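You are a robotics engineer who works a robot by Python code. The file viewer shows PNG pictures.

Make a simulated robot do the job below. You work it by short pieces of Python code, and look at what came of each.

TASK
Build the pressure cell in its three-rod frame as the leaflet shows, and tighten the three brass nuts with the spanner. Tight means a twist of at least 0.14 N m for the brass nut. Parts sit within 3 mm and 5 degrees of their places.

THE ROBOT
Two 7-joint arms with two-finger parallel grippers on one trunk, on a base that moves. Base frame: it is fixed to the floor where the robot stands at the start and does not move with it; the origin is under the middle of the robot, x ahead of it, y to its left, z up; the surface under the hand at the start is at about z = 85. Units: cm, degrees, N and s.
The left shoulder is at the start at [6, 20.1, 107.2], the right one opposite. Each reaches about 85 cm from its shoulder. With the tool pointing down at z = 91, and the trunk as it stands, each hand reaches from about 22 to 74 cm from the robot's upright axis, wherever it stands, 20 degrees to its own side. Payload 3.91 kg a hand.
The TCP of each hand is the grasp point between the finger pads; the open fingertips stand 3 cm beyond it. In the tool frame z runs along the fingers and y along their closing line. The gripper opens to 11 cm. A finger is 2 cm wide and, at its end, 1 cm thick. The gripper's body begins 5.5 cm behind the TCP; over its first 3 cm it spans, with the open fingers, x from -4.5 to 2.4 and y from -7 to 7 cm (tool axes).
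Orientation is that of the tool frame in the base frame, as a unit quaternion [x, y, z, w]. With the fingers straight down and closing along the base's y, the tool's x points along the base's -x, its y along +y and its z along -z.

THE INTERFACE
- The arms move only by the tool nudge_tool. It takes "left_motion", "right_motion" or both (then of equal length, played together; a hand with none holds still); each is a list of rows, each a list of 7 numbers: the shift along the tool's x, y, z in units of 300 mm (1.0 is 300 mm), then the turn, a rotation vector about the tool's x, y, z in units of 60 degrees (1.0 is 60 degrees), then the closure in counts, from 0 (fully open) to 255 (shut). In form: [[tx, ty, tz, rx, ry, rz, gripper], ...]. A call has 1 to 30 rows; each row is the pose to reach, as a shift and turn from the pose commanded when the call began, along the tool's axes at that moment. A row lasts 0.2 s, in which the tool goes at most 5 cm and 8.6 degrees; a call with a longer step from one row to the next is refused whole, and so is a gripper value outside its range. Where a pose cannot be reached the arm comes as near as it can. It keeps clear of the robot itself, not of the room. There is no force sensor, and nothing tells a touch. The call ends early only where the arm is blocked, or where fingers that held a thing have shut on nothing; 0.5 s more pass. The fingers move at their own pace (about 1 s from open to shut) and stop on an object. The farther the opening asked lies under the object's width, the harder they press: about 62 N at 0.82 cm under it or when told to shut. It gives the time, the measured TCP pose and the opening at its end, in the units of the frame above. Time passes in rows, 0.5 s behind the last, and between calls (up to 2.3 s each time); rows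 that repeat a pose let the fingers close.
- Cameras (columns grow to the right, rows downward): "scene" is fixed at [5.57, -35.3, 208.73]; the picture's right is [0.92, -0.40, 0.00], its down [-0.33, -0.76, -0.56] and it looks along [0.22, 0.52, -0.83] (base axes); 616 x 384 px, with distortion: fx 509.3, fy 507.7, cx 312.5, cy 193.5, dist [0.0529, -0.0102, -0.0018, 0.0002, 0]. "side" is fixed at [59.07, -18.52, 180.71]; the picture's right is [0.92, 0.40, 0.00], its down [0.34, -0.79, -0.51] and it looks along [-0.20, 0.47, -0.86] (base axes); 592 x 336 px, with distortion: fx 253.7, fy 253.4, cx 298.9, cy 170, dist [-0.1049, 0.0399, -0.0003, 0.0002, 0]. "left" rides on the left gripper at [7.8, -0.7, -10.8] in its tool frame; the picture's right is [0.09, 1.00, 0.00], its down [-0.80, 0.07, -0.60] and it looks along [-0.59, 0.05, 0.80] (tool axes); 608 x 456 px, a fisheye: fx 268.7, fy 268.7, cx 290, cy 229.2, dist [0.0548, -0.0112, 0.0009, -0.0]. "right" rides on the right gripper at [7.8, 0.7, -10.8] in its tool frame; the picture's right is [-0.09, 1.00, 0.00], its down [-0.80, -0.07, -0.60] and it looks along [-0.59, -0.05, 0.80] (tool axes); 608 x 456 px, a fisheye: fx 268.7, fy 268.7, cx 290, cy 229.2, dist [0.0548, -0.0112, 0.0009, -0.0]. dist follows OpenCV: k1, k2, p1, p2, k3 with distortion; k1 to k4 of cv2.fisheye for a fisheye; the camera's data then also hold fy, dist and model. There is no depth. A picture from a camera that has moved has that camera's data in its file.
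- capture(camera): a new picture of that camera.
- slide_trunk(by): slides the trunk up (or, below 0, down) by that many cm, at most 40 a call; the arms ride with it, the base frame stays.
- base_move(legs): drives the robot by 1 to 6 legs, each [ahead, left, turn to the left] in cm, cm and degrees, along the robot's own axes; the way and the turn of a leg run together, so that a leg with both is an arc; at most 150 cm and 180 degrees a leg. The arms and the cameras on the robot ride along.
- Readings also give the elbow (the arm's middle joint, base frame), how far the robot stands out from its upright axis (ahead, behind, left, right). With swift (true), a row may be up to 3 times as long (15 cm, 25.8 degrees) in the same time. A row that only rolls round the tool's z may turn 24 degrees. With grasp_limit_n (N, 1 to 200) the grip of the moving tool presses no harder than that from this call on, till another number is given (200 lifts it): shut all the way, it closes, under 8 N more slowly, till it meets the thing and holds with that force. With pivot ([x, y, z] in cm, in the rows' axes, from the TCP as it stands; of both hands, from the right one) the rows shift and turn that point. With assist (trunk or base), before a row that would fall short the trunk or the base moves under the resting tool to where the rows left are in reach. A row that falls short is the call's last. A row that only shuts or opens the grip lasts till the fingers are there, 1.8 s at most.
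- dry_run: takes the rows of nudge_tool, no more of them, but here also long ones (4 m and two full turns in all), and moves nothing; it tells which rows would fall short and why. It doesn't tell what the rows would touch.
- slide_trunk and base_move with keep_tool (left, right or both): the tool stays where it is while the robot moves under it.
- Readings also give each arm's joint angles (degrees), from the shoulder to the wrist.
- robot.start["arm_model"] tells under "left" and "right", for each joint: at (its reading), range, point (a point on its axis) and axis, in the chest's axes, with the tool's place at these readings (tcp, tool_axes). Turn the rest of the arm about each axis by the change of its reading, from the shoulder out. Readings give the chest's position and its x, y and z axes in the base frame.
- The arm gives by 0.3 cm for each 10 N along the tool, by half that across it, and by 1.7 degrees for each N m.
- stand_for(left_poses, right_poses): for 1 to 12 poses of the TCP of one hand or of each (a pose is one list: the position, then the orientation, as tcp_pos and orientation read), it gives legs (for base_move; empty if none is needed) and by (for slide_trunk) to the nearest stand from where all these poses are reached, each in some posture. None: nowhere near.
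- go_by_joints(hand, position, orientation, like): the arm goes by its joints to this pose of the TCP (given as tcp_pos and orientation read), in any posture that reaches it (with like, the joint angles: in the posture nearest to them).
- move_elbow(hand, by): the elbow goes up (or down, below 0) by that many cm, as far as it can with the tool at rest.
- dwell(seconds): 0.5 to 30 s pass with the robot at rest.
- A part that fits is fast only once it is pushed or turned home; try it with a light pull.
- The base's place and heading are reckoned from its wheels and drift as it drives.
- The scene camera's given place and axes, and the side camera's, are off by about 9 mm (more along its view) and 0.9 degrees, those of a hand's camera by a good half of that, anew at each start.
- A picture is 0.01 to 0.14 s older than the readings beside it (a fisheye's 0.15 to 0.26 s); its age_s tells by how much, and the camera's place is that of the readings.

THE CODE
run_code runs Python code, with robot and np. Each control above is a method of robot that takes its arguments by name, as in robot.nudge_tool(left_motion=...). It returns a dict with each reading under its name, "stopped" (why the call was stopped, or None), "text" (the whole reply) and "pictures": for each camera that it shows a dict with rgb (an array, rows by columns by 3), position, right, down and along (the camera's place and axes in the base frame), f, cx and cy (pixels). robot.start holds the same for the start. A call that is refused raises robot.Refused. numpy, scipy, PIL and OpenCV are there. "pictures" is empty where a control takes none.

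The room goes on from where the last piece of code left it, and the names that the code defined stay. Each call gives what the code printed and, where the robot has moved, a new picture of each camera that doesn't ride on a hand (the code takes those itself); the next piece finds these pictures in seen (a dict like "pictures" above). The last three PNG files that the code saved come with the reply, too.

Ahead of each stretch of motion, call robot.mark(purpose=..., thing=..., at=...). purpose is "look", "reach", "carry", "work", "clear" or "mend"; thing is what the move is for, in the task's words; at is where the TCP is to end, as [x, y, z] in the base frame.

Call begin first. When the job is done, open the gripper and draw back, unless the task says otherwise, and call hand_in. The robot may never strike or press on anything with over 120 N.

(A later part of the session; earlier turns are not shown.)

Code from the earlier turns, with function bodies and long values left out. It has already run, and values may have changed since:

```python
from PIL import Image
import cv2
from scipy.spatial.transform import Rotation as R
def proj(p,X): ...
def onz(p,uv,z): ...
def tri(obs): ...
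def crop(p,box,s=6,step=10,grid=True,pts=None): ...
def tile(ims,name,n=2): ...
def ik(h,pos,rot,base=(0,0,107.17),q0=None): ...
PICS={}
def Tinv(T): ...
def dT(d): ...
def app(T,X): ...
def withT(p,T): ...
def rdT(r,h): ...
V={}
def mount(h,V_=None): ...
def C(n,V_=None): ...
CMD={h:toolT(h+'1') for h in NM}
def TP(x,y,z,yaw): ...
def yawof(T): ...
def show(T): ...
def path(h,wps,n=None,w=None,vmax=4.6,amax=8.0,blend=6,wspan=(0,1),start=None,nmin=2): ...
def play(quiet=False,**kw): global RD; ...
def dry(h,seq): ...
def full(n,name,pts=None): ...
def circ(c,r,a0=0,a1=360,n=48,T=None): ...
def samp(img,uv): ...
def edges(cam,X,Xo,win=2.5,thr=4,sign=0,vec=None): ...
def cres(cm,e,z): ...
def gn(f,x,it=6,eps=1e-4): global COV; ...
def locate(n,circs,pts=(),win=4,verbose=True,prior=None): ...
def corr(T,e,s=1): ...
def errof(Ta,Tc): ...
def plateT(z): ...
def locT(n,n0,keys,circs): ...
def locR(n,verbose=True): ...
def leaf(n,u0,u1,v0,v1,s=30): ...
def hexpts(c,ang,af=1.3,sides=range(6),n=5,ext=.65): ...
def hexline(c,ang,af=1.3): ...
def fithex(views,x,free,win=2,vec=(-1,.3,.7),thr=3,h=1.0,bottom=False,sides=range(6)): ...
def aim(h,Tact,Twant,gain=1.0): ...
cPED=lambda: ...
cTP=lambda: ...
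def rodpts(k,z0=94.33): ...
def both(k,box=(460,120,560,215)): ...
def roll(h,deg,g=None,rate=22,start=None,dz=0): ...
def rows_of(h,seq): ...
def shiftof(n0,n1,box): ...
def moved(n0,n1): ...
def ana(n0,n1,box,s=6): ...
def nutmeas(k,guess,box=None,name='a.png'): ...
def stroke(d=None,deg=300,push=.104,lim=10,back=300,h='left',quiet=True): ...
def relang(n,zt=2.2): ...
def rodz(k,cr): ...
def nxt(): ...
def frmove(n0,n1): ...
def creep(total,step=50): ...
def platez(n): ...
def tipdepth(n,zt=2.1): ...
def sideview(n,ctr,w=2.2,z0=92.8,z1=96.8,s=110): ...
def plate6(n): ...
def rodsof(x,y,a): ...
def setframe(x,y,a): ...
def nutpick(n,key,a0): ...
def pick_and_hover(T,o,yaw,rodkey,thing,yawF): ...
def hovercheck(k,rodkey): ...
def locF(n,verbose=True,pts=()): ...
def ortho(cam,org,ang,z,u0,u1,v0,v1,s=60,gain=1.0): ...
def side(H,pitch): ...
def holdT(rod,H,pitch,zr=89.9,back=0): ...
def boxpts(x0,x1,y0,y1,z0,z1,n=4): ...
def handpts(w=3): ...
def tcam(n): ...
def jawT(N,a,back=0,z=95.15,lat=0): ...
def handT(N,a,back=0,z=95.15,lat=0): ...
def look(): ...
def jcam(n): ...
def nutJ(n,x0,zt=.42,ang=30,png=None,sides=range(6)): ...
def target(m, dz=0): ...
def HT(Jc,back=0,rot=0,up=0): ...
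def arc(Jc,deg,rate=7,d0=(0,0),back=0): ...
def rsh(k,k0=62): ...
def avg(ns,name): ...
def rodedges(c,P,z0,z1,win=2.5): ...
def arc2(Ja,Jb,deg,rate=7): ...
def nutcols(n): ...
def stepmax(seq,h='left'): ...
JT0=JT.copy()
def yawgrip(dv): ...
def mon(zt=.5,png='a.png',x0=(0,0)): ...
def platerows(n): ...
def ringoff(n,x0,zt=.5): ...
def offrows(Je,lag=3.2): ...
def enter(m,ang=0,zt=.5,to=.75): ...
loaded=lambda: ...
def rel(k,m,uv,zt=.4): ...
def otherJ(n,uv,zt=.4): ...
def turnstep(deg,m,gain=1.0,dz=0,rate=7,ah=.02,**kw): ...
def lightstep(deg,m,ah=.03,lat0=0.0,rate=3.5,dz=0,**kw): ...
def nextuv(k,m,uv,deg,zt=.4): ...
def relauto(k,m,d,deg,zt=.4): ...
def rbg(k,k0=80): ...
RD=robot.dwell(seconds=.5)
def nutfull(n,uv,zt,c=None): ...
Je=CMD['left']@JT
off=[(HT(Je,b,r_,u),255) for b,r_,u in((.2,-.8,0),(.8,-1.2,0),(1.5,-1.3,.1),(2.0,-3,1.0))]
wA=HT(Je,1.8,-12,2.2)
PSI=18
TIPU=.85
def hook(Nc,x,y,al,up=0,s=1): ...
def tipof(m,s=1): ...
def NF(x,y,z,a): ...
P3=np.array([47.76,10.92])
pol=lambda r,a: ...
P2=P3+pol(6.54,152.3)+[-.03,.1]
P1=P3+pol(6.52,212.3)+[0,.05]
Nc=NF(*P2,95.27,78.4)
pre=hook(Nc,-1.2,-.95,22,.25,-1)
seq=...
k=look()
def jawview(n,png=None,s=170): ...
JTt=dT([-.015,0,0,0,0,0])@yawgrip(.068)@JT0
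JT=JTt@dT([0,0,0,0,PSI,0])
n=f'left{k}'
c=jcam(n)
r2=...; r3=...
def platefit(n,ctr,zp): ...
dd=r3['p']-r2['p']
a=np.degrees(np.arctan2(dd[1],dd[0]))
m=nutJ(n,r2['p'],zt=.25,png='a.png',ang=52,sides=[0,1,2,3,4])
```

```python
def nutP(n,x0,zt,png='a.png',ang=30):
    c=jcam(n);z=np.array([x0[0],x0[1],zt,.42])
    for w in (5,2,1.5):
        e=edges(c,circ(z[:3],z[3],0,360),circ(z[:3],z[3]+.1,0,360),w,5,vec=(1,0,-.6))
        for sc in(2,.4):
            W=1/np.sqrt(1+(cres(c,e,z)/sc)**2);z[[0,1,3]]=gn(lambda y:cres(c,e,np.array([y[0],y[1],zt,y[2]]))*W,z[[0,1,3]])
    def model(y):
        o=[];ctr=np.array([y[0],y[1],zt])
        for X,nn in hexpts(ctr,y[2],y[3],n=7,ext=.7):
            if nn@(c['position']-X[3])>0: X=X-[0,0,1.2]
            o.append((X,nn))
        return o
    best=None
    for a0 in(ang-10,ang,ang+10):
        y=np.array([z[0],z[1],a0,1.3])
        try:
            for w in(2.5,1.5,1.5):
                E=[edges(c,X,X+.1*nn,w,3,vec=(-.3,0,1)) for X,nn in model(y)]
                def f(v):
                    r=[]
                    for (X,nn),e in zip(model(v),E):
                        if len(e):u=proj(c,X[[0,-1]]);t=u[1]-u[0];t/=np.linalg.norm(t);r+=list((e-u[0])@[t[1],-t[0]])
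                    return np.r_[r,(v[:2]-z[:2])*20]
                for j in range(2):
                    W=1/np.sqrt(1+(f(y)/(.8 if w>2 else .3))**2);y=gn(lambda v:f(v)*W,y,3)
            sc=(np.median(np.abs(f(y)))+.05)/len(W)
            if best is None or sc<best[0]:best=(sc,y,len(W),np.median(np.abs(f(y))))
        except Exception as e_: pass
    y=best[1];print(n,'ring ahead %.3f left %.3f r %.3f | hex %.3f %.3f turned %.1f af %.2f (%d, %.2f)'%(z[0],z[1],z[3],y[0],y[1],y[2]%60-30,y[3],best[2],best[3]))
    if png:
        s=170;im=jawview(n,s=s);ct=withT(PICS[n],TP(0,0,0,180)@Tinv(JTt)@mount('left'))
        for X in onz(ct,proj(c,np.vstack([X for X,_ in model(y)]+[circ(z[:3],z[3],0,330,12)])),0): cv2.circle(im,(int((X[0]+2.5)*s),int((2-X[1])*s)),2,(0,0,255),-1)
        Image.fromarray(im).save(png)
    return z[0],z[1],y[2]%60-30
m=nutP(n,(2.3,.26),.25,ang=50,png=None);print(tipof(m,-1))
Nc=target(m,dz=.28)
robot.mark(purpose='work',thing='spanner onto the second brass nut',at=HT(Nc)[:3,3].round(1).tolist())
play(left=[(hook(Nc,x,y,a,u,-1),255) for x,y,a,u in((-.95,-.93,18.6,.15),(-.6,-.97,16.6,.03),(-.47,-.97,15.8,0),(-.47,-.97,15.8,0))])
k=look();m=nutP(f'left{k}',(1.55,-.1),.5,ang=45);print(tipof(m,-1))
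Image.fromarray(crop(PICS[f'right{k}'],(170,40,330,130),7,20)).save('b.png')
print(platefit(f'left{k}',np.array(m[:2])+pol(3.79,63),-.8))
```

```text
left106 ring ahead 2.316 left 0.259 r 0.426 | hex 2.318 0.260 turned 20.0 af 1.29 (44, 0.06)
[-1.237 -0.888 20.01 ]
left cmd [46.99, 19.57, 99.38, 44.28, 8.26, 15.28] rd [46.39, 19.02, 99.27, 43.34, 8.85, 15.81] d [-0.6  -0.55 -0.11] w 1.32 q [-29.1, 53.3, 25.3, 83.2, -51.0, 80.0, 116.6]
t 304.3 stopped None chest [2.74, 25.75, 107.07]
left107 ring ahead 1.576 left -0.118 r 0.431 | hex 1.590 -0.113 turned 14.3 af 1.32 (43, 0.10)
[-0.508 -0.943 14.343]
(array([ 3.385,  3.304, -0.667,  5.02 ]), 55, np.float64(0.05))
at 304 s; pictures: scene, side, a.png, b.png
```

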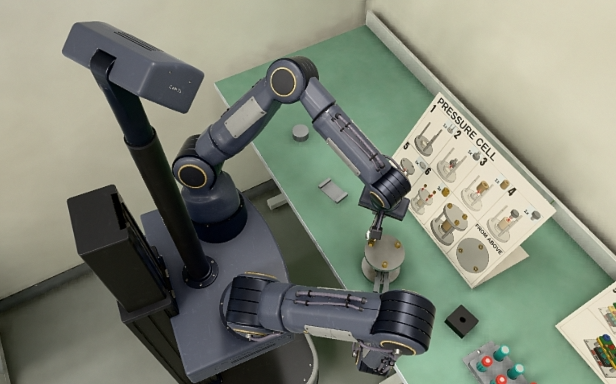

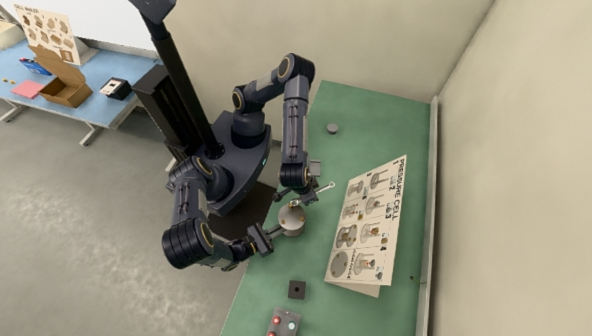

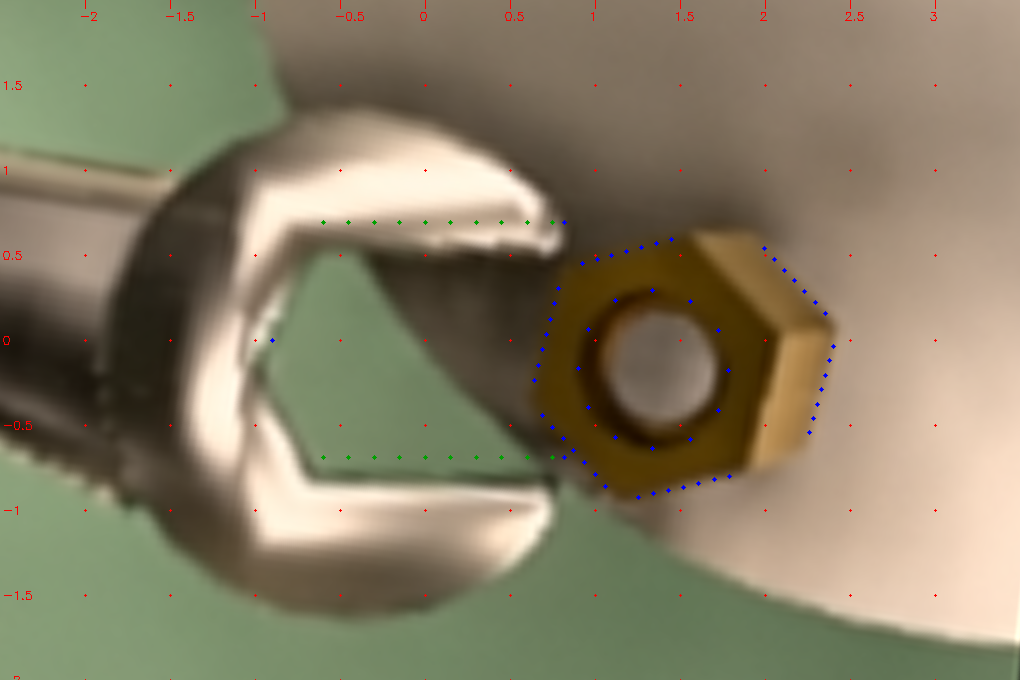

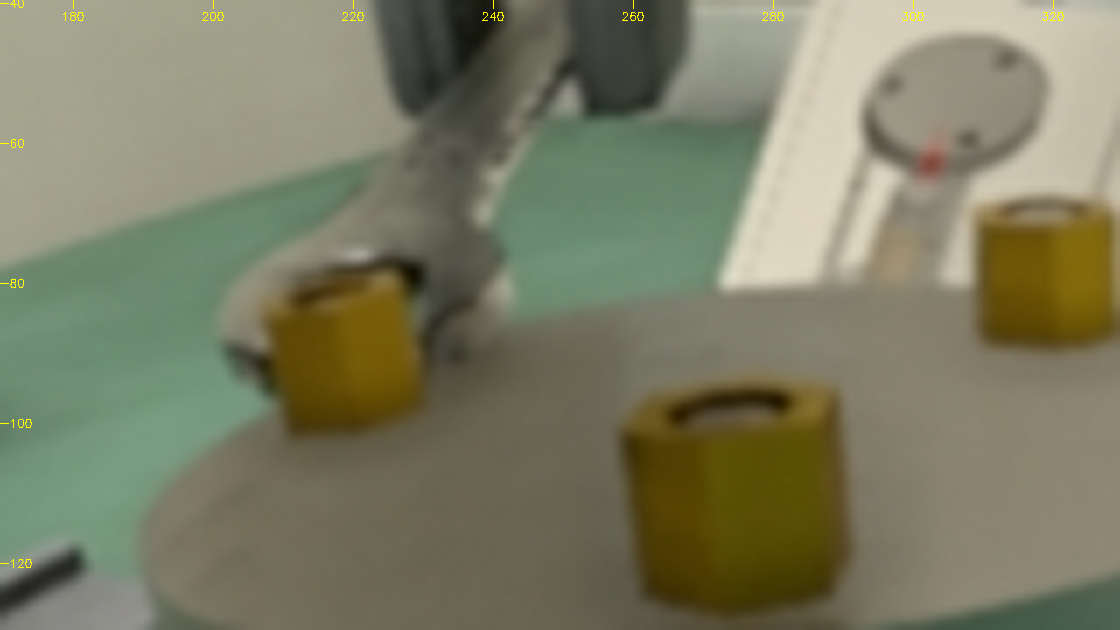

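```python
tile([crop(PICS[f'left{j}'],(210,10,410,330),3,20) for j in(106,107)],'a.png')
for b in((140,280,250,325),(390,295,480,330),(255,180,290,240),(322,185,360,240),(295,130,325,170),(292,195,312,265)):
    try: print(b,shiftof('left106','left107',b))
    except Exception as e: print(b,'fail')
tile([crop(PICS[f'right{j}'],(180,0,320,120),5,20) for j in(106,107)],'b.png')
full('left107','c.png',pts=[])
```

```text
(140, 280, 250, 325) (array([-0.27, -0.06]), 0.986)
(390, 295, 480, 330) (array([0.09, 0.11]), 0.991)
(255, 180, 290, 240) (array([-0.32,  0.59]), 0.881)
(322, 185, 360, 240) (array([-0.17, -0.08]), 0.997)
(295, 130, 325, 170) (array([1.52, 0.5 ]), 0.888)
(292, 195, 312, 265) (array([-0.67, -1.58]), 0.935)
at 304 s; pictures: a.png, b.png, c.png
```

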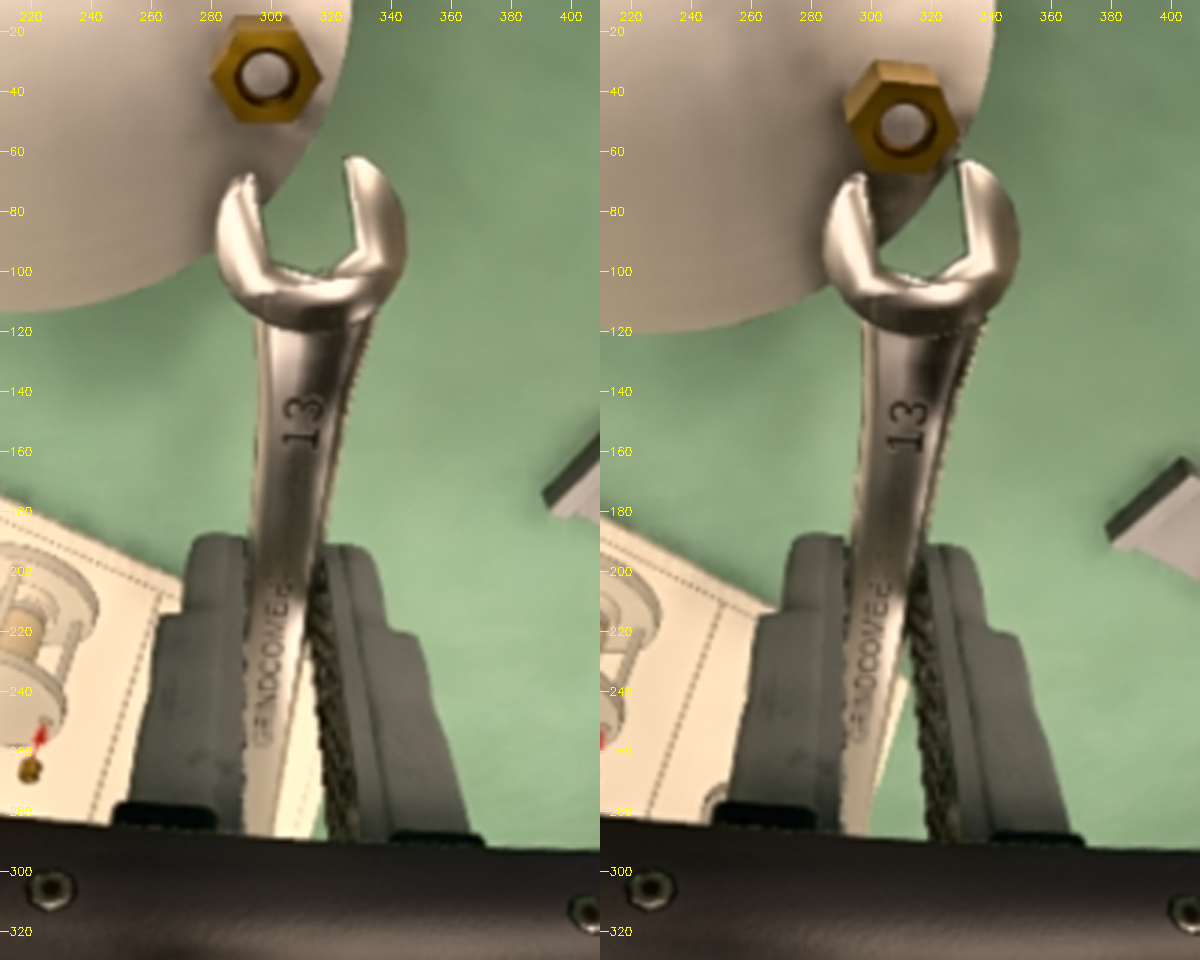

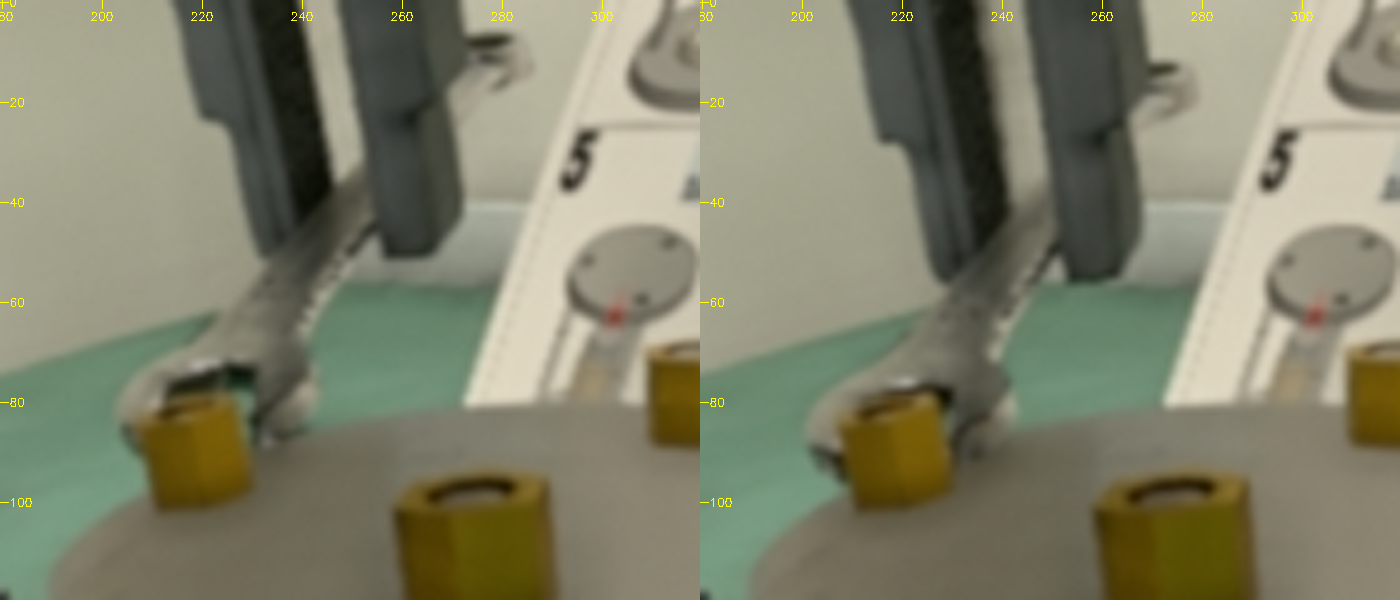

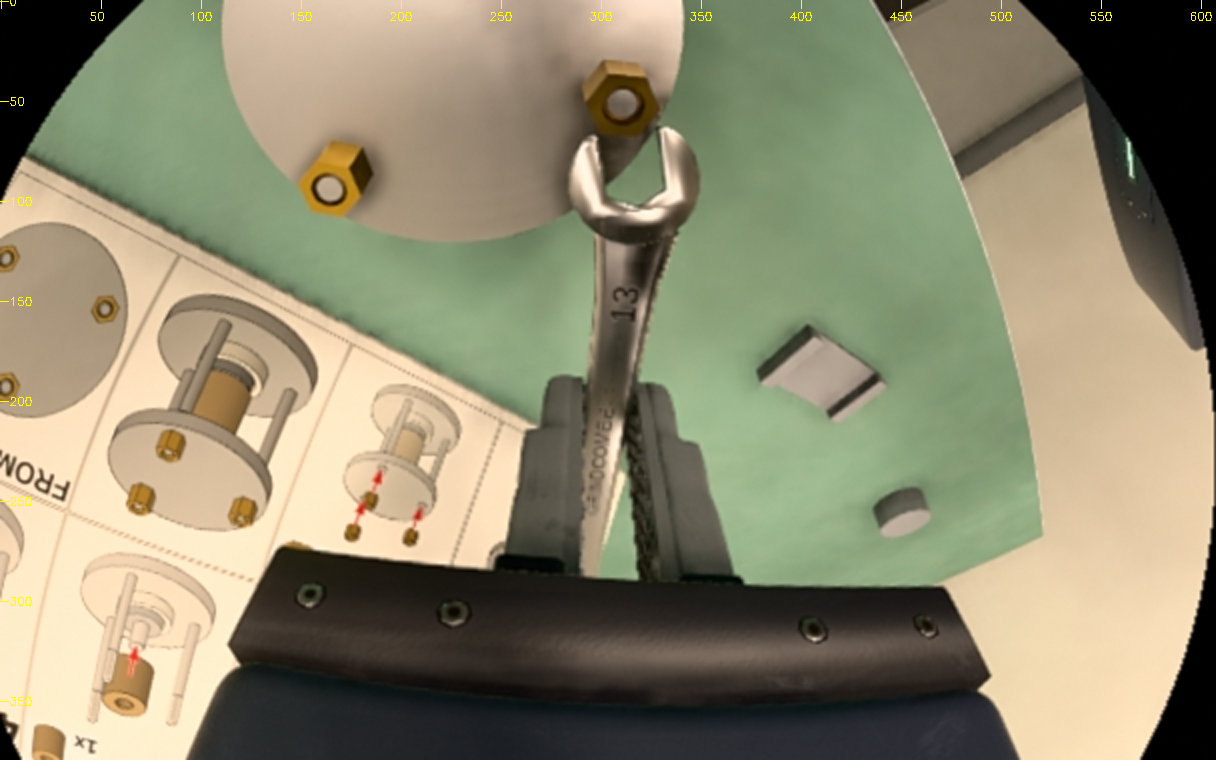

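```python
Ja=CMD['left']@JT
robot.mark(purpose='mend',thing='raise the spanner clear of the top plate',at=HT(Ja,.6,3,.5)[:3,3].round(1).tolist())
play(left=[(HT(Ja,b,r_,u),255) for b,r_,u in((.3,1,.1),(.55,2.5,.4),(.6,3,.5),(.6,3,.5))])
k=look();m=nutP(f'left{k}',(2.1,0),.1,ang=48);print(tipof(m,-1),nutcols(f'right{k}'),nutcols(f'right{k-1}'))
print(platefit(f'left{k}',np.array(m[:2])+pol(3.79,65),-1.2))
Image.fromarray(crop(PICS[f'right{k}'],(170,0,330,130),7,20)).save('b.png')
tile([jawview(f'left{j}',s=100) for j in(59,85,106,k)],'c.png')
```

```text
left cmd [47.53, 19.86, 99.87, 41.29, 9.06, 14.81] rd [46.97, 19.2, 99.8, 40.99, 9.47, 14.88] d [-0.56 -0.66 -0.07] w 1.31 q [-28.2, 52.6, 25.8, 82.9, -51.3, 79.6, 113.4]
t 305.2 stopped None chest [2.75, 25.7, 107.07]
left108 ring ahead 2.032 left -0.054 r 0.428 | hex 1.966 -0.052 turned 14.0 af 1.31 (16, 0.11)
[-0.972 -0.988 13.989] [[218.83, 90.52, 374.71], [274.82, 111.44, 820.91], [319.37, 79.92, 318.13]] [[219.08, 90.35, 405.67], [274.78, 111.46, 822.21], [319.38, 79.91, 316.39]]
(array([ 3.533,  3.204, -1.158,  5.02 ]), 58, np.float64(0.09))
at 305 s; pictures: scene, side, a.png, b.png, c.png
```

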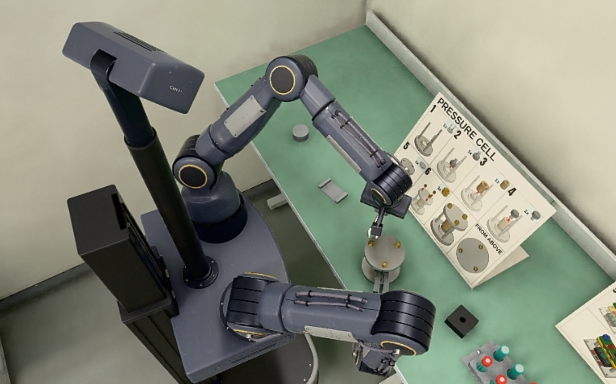

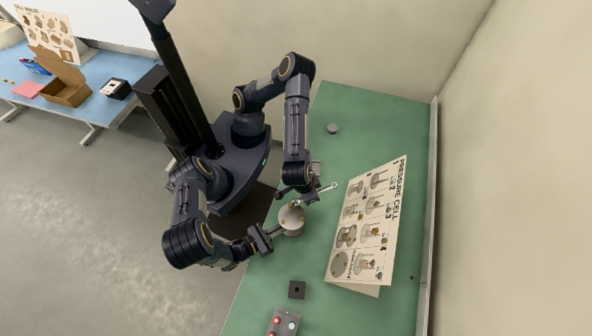

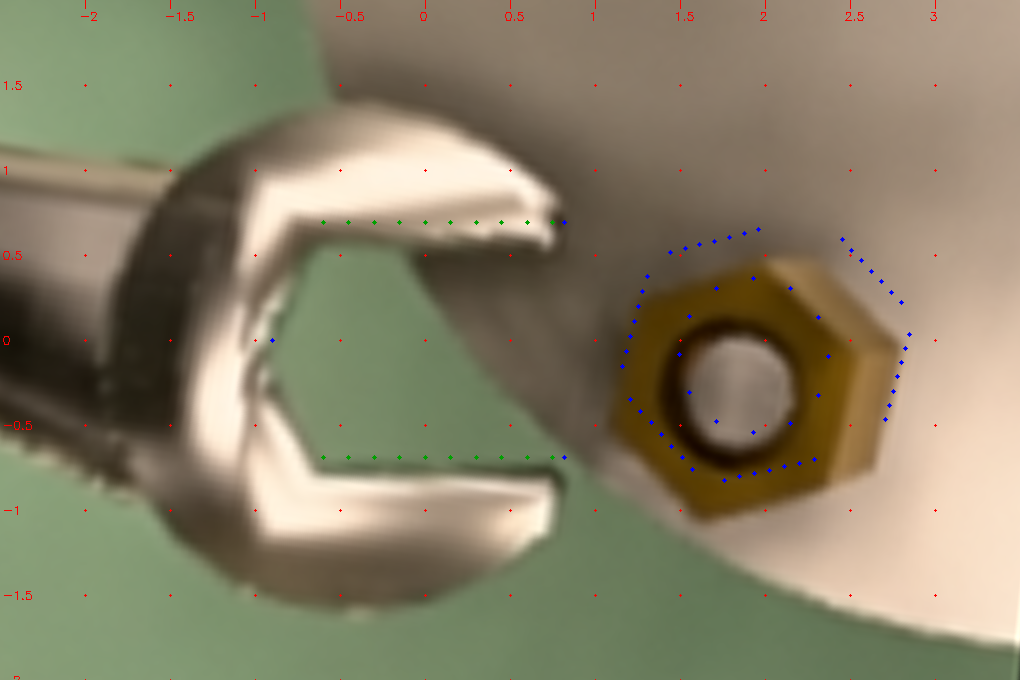

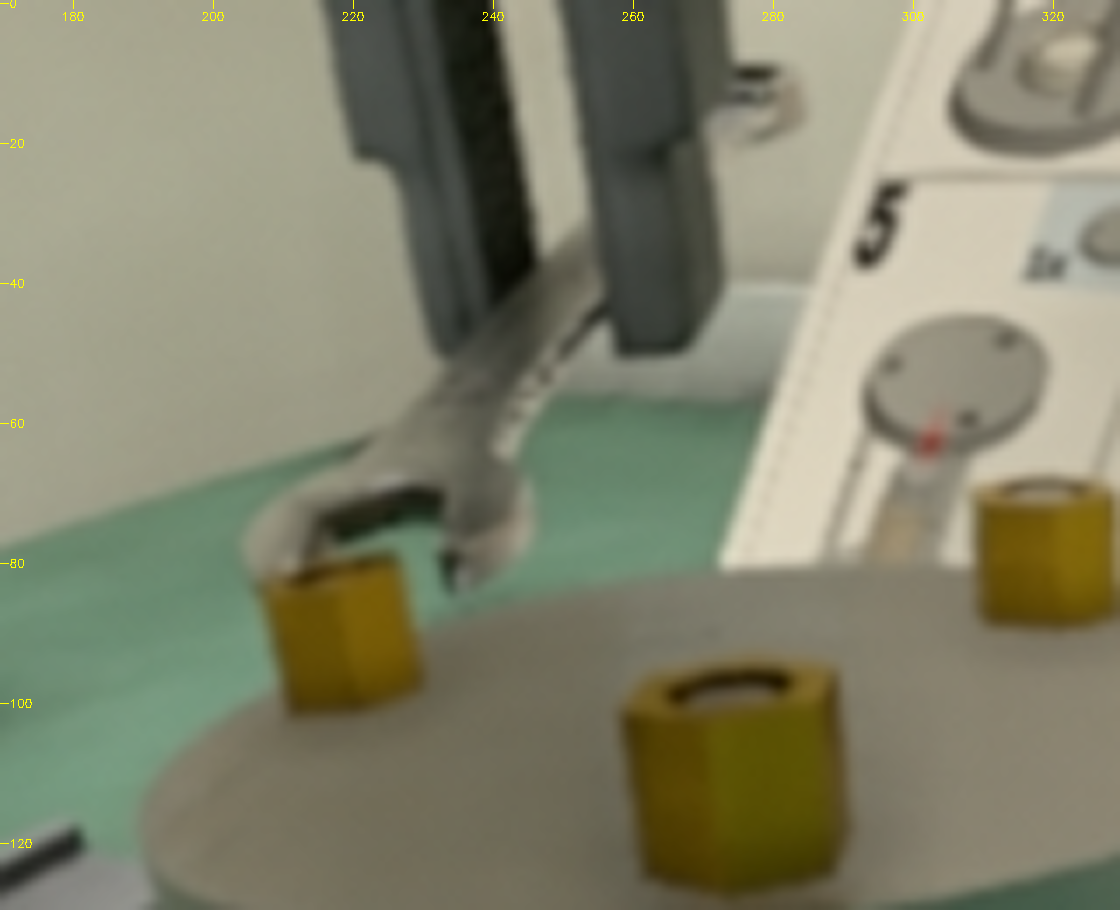

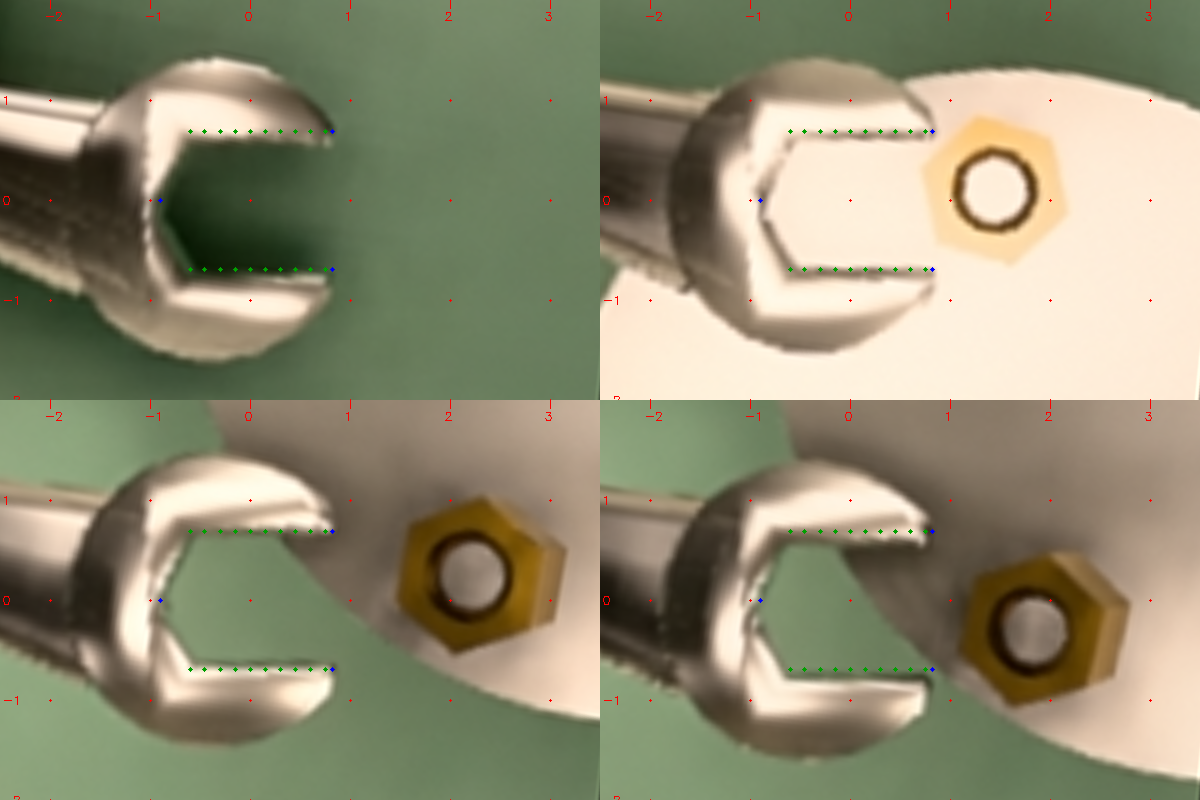

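```python
FR0={k_:V[k_].copy() for k_ in('R1t','R2t','R3t','R1b','R2b','R3b','TPL','BP')}
def setframe(dx,dy,ang):
    a=np.radians(ang);M=np.array([[np.cos(a),-np.sin(a)],[np.sin(a),np.cos(a)]])
    for k_,v in FR0.items():
        w=v.copy();w[:2]=FR0['R1t'][:2]+[dx,dy]+M@(v[:2]-FR0['R1t'][:2]);V[k_]=w
setframe(-.1,-.03,-5.7)
ZN={'R1t':95.57,'R2t':95.63,'R3t':95.51}
def locRight(n,verbose=False,use=('R1t','R2t','R3t')):
    nc=dict(zip(('R2t','R1t','R3t'),nutcols(n)))
    pts=[(np.r_[V[k_][:2],ZN[k_]-.62],np.array(nc[k_][:2])) for k_ in use]
    cs=[(V['TPL'],30,100,dict(vec=(-1,1,0),thr=2)),(V['TPL'],140,160,dict(vec=(-1,1,0),thr=2)),(V['TPL'],-45,-15,dict(vec=(1,1,1),thr=4)),
        (V['TPL'],180,290,dict(vec=(-1,-.5,-.5),thr=3)),(V['TPL']-[0,0,1,0],180,290,dict(thr=3)),(V['BP'],130,200,dict(vec=(-1,1,0),thr=2)),(V['BP'],-75,-10,dict(vec=(-1,1,0),thr=2))]
    return locate(n,cs,pts,win=3,verbose=verbose)
def locLeft(n,uvs,verbose=False):
    pts=[]
    for k_,uv in uvs.items():
        c=jcam(n);r=nutfull(n,uv,.2);pts.append((np.r_[V[k_][:2],ZN[k_]],proj(c,np.r_[r['p'],.2])[0]))
    return locate(n,[cTP()],pts*3,verbose=verbose,win=5,prior=np.array([.2,.2,.2,.2,.2,.4]))
locRight(f'right{k}',True);TL=locLeft(f'left{k}',{'R2t':(314,43),'R3t':(172,92)},True)
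cl,cr=C(f'left{k}'),C(f'right{k}')
ct=withT(PICS[f'left{k}'],TP(0,0,0,180)@Tinv(JTt)@mount('left'))
for nm,uvj,uvr in(('left tip',(.78,.62),(234,81)),('left side',(-.33,1.40),(246,73.5)),('right side',(-.40,-1.58),(204.5,77)),('apex',(-.98,-.13),(225.5,72))):
    X,r=tri([(cl,proj(ct,np.r_[uvj,0])[0]),(cr,np.array(uvr))]);print(nm,X,r,'in jaw frame',app(Tinv(TL@JTt),X[None]).round(2))
outl=np.vstack([circ(np.array([-.33,0,0]),1.49,40,140,11),circ(np.array([-.33,0,0]),1.49,220,320,11),[[u,v,z] for u in(.82,0,-.55) for v in(-.67,.67) for z in(-.28,.28)],[[-.9,0,-.28],[-.9,0,.28]]])
Image.fromarray(crop(PICS[f'right{k}'],(190,0,300,110),9,20,pts=proj(cr,np.vstack([app(TL@JTt,outl),app(TL,np.array([[x,y,3] for x in(-1,1) for y in(-1.65,-.65,.65,1.65)])),app(TL,np.array([[-8.1,0,1.9]])),circ(V['TPL'][:3],5.02,60,160,20)])))).save('b.png')
```

```text
right108 pose [40.72, 5.39, 90.07, -119.22, 31.05, 47.56] d [-0.04  0.05  0.22  0.73  0.35 -0.79] [(28, 0.32), (48, 0.11), (42, 0.28), (48, 0.27), (47, 0.27), (45, 0.1), (48, 0.57)] [[2.7, -1.3], [0.5, -0.7], [0.2, -0.5]]
left108 pose [47.04, 19.37, 99.66, 42.3, 9.37, 15.2] d [-0.05  0.15  0.09 -0.32 -0.19 -1.21] [(23, 0.23)] [[-0.3, -0.4], [0.1, 0.1], [-0.3, -0.4], [0.1, 0.1], [-0.3, -0.4], [0.1, 0.1]]
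left tip [42.91 14.34 95.19] [[0.3, -0.1], [0.2, -0.1]] in jaw frame [[ 0.78 -0.61  0.01]]
left side [44.15 14.89 95.4 ] [[0.7, -0.3], [0.5, -0.1]] in jaw frame [[-0.35 -1.38  0.16]]
right side [41.57 16.42 95.62] [[1.1, -0.4], [0.7, -0.1]] in jaw frame [[-0.38  1.62 -0.07]]
apex [43.14 16.23 95.61] [[0.8, -0.3], [0.5, -0.1]] in jaw frame [[-1.    0.18  0.15]]
at 305 s; pictures: b.png
```

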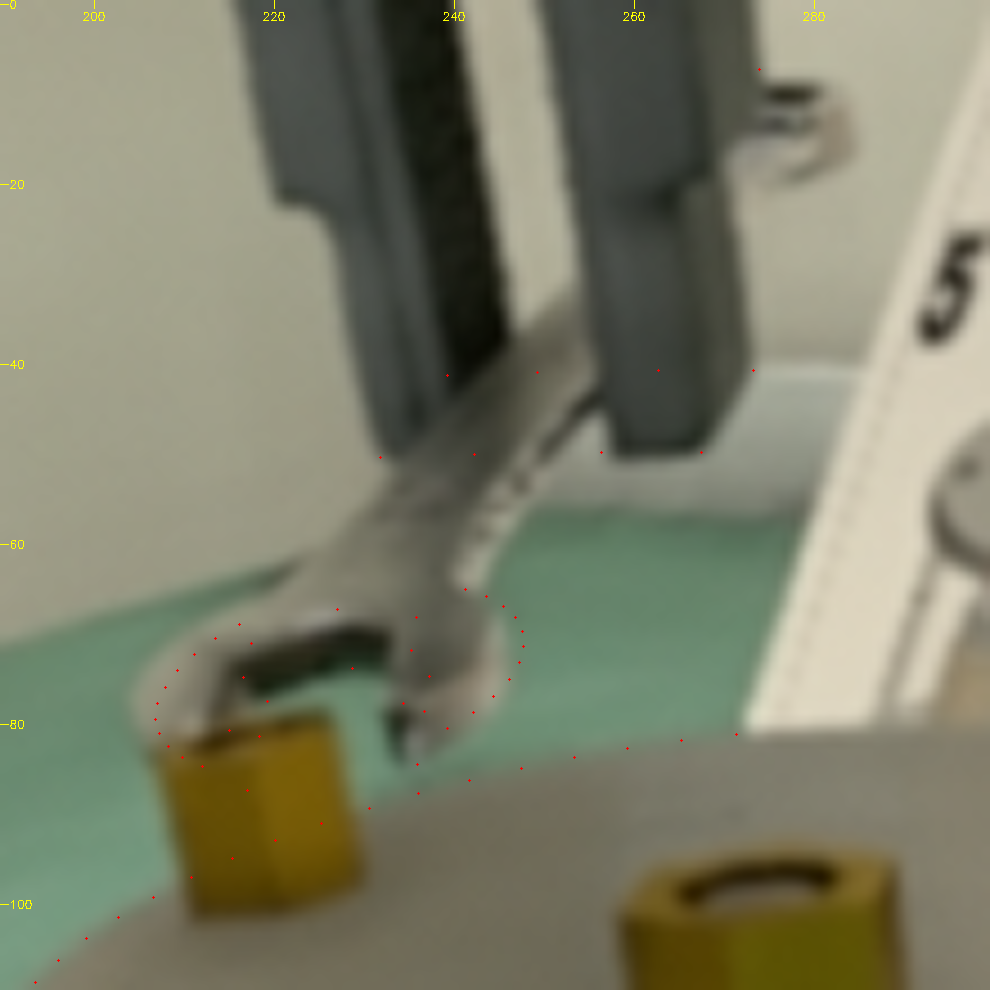

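```python
def setJT(du=-.085,dv=-.043,zg=2.48,pit=1.7):
    global JTt,JT,JPAR
    JPAR=dict(du=du,dv=dv,zg=zg,pit=pit)
    JTt=dT([du,0,zg,0,pit,0])@yawgrip(dv)@dT([6.915,-.27,0,0,0,-15]);JT=JTt@dT([0,0,0,0,PSI,0])
PSI=16.5;setJT()
def findnut(n,x0,zt,rad=.6):
    c=jcam(n);best=None;cc=circ(np.array([0,0,zt]),1,0,345,24)-[0,0,zt]
    for dx in np.arange(-rad,rad+.01,.05):
        for dy in np.arange(-rad,rad+.01,.05):
            X=np.array([x0[0]+dx,x0[1]+dy,zt]);g=samp(c['rgb'],proj(c,np.vstack([X+.54*cc,X+.2*cc]))[None])[0];y=(g[:,0]-g[:,2])/(g[:,0]+g[:,2]+1)
            sc=y[:24].mean()-y[:24].std()-y[24:].mean()
            if best is None or sc>best[0]:best=(sc,X)
    return best[1][:2]
m=nutP(f'left{k}',findnut(f'left{k}',(2,-.1),.15),.15,ang=48);print(tipof(m,-1))
print(platefit(f'left{k}',np.array(m[:2])+pol(3.79,65),-1.1),show(CMD['left']@JT),show(rdT(RD,'left')@JT))
```

```text
left108 ring ahead 2.035 left -0.146 r 0.426 | hex 2.031 -0.145 turned 17.3 af 1.30 (44, 0.10)
[-0.888 -1.132 17.323]
(array([ 3.594,  3.377, -1.086,  5.02 ]), 56, np.float64(0.08)) [43.13, 15.97, 95.7, 56.91, -1.1, 0.1] [42.57, 15.35, 95.59, 56.57, -0.76, 0.23]
at 305 s; pictures: a.png
```

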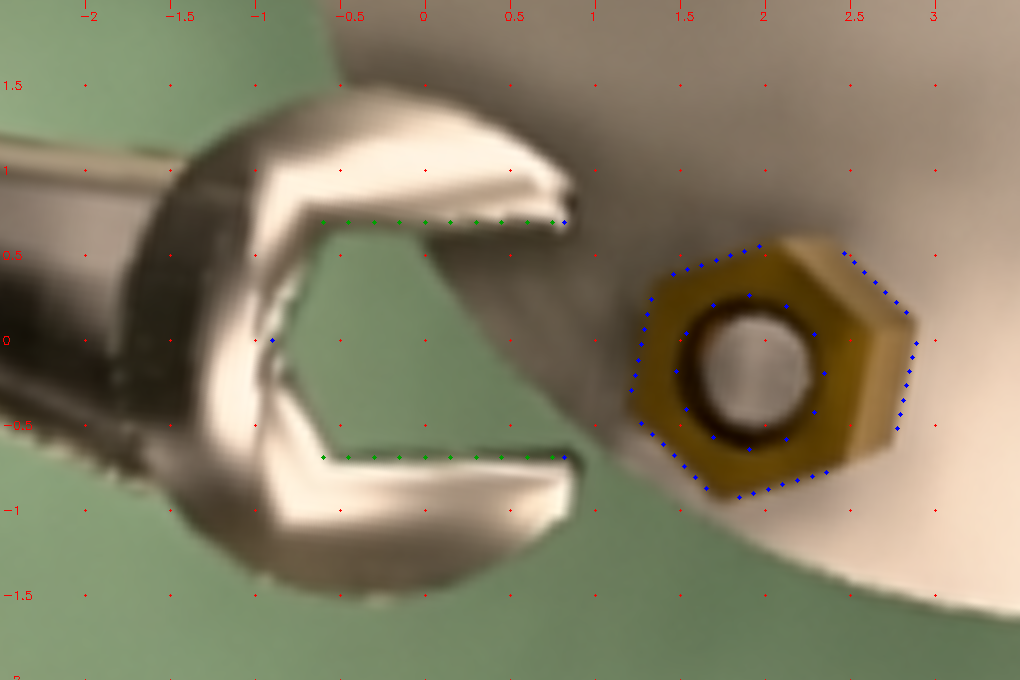

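```python
setJT(du=-.05,dv=-.055)
def ntarget(m,dz=0):
    T=target(m,dz);return NF(T[0,3],T[1,3],T[2,3],yawof(T))
m=nutP(f'left{k}',m[:2],.15,ang=47,png=None)
Nc=ntarget(m,dz=.27);print(show(Nc))
robot.mark(purpose='work',thing='spanner onto the second brass nut',at=HT(Nc)[:3,3].round(1).tolist())
play(left=[(hook(Nc,x,y,a,u,-1),255) for x,y,a,u in((-.82,-1.1,17,.2),(-.68,-1.03,15.8,.06),(-.58,-.99,15,0),(-.58,-.99,15,0))],grasp_limit_n=60)
k=look();m=nutP(f'left{k}',findnut(f'left{k}',(1.65,-.1),.45),.45,ang=45);print(tipof(m,-1))
Image.fromarray(crop(PICS[f'right{k}'],(170,0,330,130),7,20)).save('b.png')
print(platefit(f'left{k}',np.array(m[:2])+pol(3.79,63),-.8))
```

```text
left108 ring ahead 2.002 left -0.122 r 0.427 | hex 1.999 -0.121 turned 17.5 af 1.30 (44, 0.10)
[41.89, 14.35, 95.44, 74.27, -0.45, -0.15]
left cmd [47.07, 19.81, 99.65, 43.94, 9.06, 14.98] rd [46.53, 19.04, 99.56, 43.3, 9.42, 15.03] d [-0.54 -0.77 -0.09] w 1.3 q [-28.8, 52.3, 25.3, 83.9, -50.9, 79.1, 116.4]
t 306.3 stopped None chest [2.75, 25.7, 107.07]
left109 ring ahead 1.805 left 0.074 r 0.418 | hex 1.810 0.073 turned 15.1 af 1.28 (43, 0.07)
[-0.766 -0.824 15.127]
(array([ 3.432,  3.515, -0.997,  5.02 ]), 58, np.float64(0.07))
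at 306 s; pictures: scene, side, a.png, b.png
```

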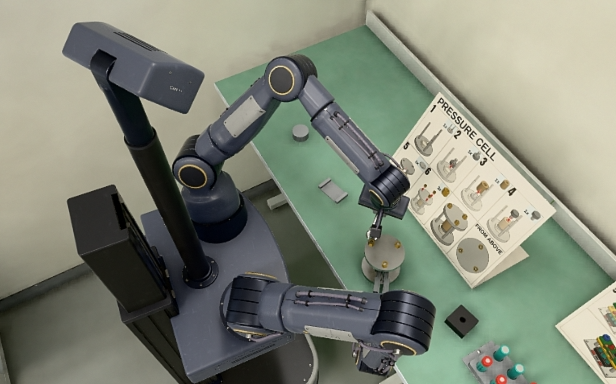

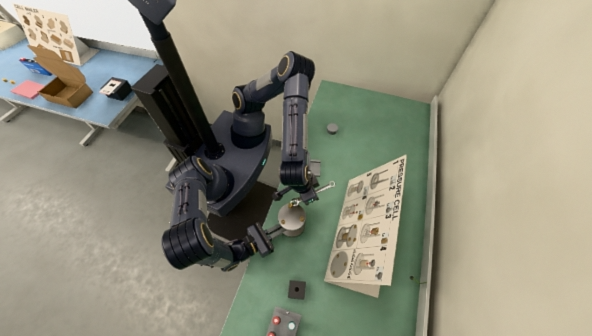

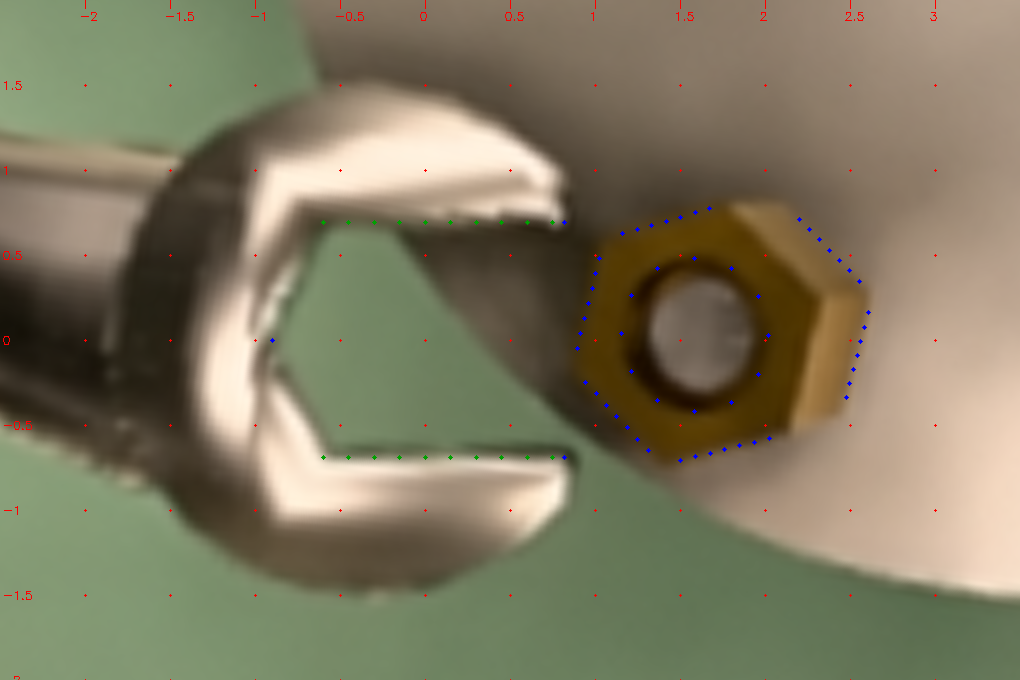

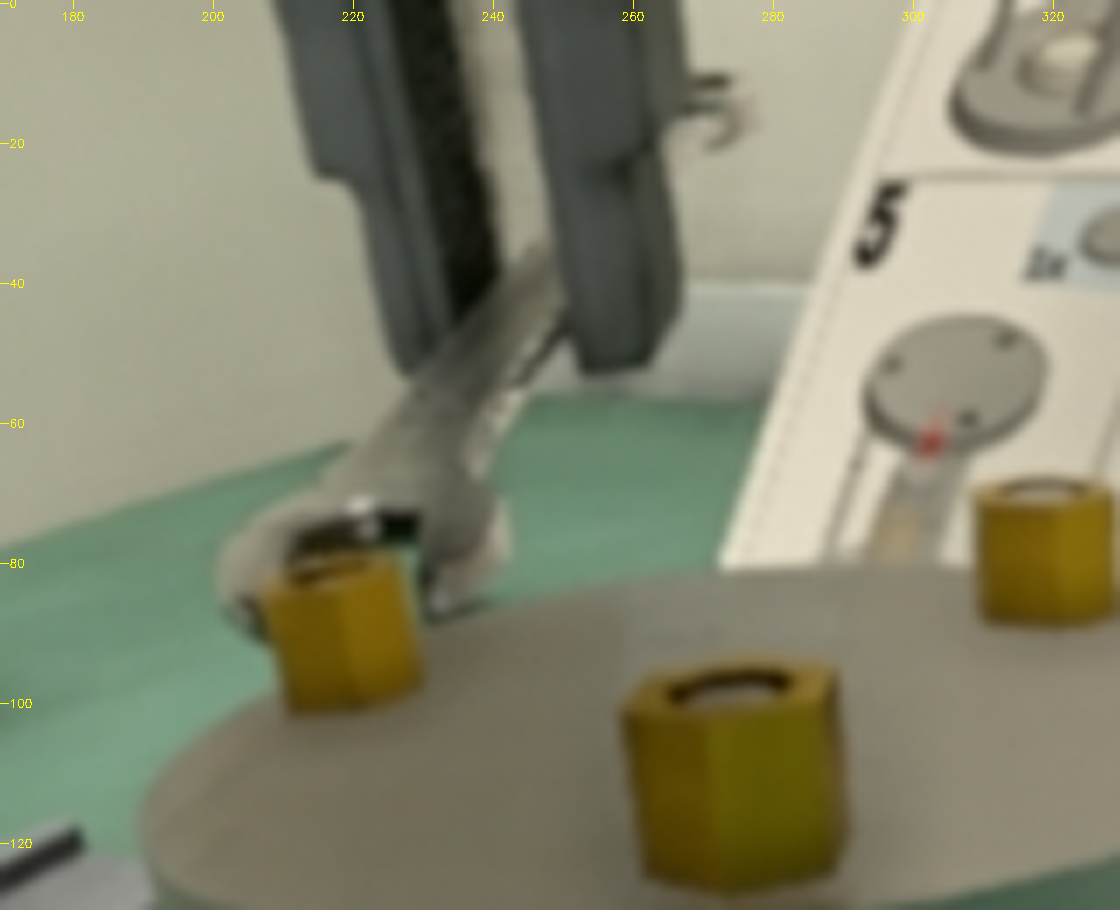

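```python
setJT(du=-.07,dv=-.04)
m=nutP(f'left{k}',m[:2],.28,ang=45,png=None);print(tipof(m,-1))
Nc=ntarget(m,dz=.12);print(show(Nc))
play(left=[(hook(Nc,x,y,a,u,-1),255) for x,y,a,u in((-.53,-.87,14.3,.05),(-.40,-.86,13.5,0),(-.40,-.86,13.5,0))])
k=look();pf=platefit(f'left{k}',np.array([1.45,0])+pol(3.79,62),-.85);print(pf);zt=pf[0][2]+1.27
m=nutP(f'left{k}',findnut(f'left{k}',(1.45,-.05),zt,.3),zt,ang=43);print(tipof(m,-1))
Image.fromarray(crop(PICS[f'right{k}'],(170,0,330,130),7,20)).save('b.png')
```

```text
left109 ring ahead 1.767 left 0.042 r 0.424 | hex 1.774 0.042 turned 15.1 af 1.30 (44, 0.08)
[-0.722 -0.844 15.082]
[42.02, 14.17, 95.33, 74.47, -0.45, -0.15]
left cmd [46.86, 19.61, 99.53, 45.51, 8.61, 15.25] rd [46.26, 19.02, 99.29, 45.14, 9.35, 15.38] d [-0.6  -0.59 -0.24] w 1.3 q [-29.4, 52.6, 24.9, 83.9, -50.6, 79.1, 118.4]
t 307.1 stopped None chest [2.74, 25.61, 107.05]
(array([ 3.232,  3.281, -0.845,  5.02 ]), 58, np.float64(0.09))
left110 ring ahead 1.453 left -0.116 r 0.424 | hex 1.463 -0.125 turned 14.6 af 1.33 (42, 0.19)
[-0.386 -0.912 14.59 ]
at 307 s; pictures: scene, side, a.png, b.png
```

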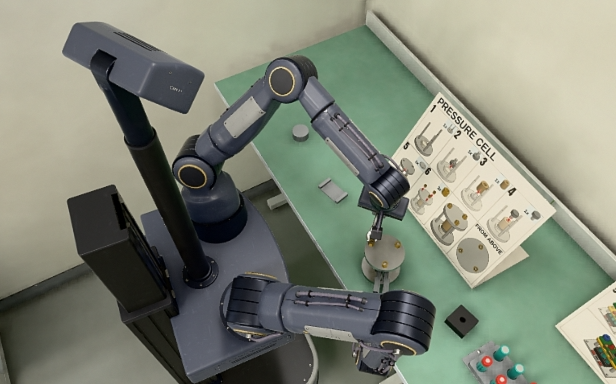

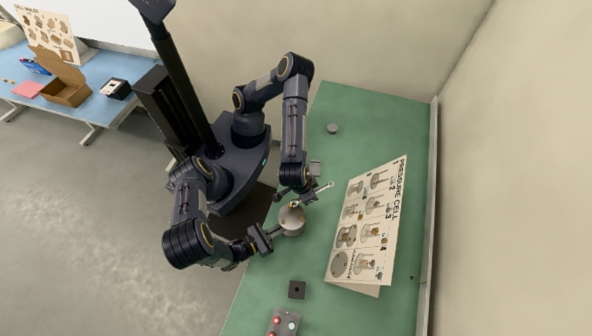

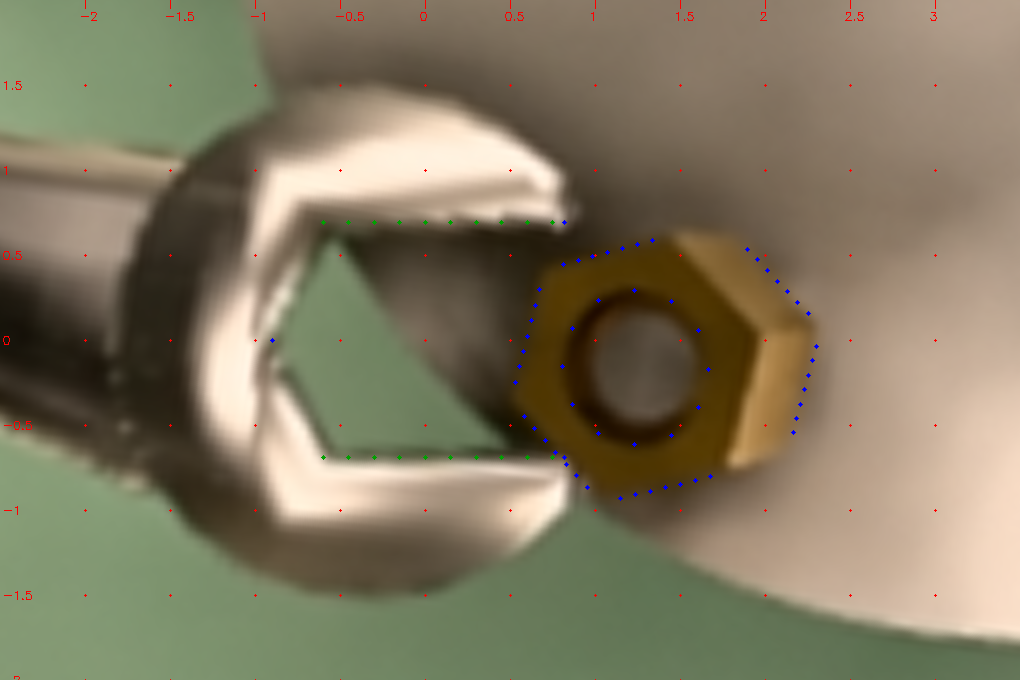

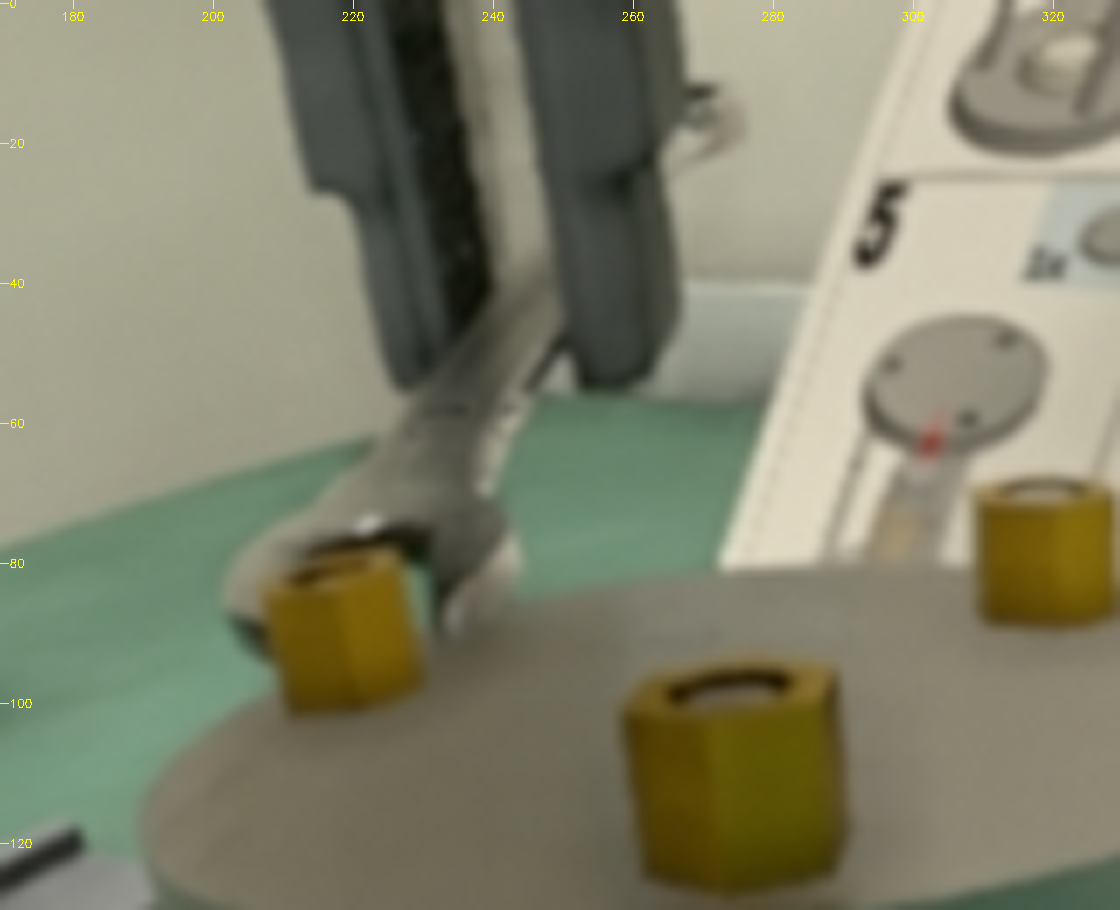

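```python
HK=[(-.31,-.74,13),(-.26,-.56,11.3),(-.23,-.52,8),(-.18,-.55,3.5),(-.05,-.62,.5),(.1,-.65,0),(.1,-.65,0)]
Nc=ntarget((m[0],m[1],14.0))
play(left=[(hook(Nc,*p,0,-1),255) for p in HK],quiet=True)
k=look();m=nutP(f'left{k}',findnut(f'left{k}',(.85,0),zt,.35),zt);print(k,tipof(m,-1),nutcols(f'right{k}'))
Image.fromarray(crop(PICS[f'right{k}'],(170,0,330,130),7,20)).save('b.png')
```

```text
left111 ring ahead 0.799 left -0.007 r 0.422 | hex 0.815 -0.006 turned 0.9 af 1.29 (39, 0.18)
111 [ 0.061 -0.676  0.858] [[218.44, 90.3, 429.02], [274.81, 111.87, 792.25], [319.35, 79.91, 313.65]]
at 309 s; pictures: scene, side, a.png, b.png
```

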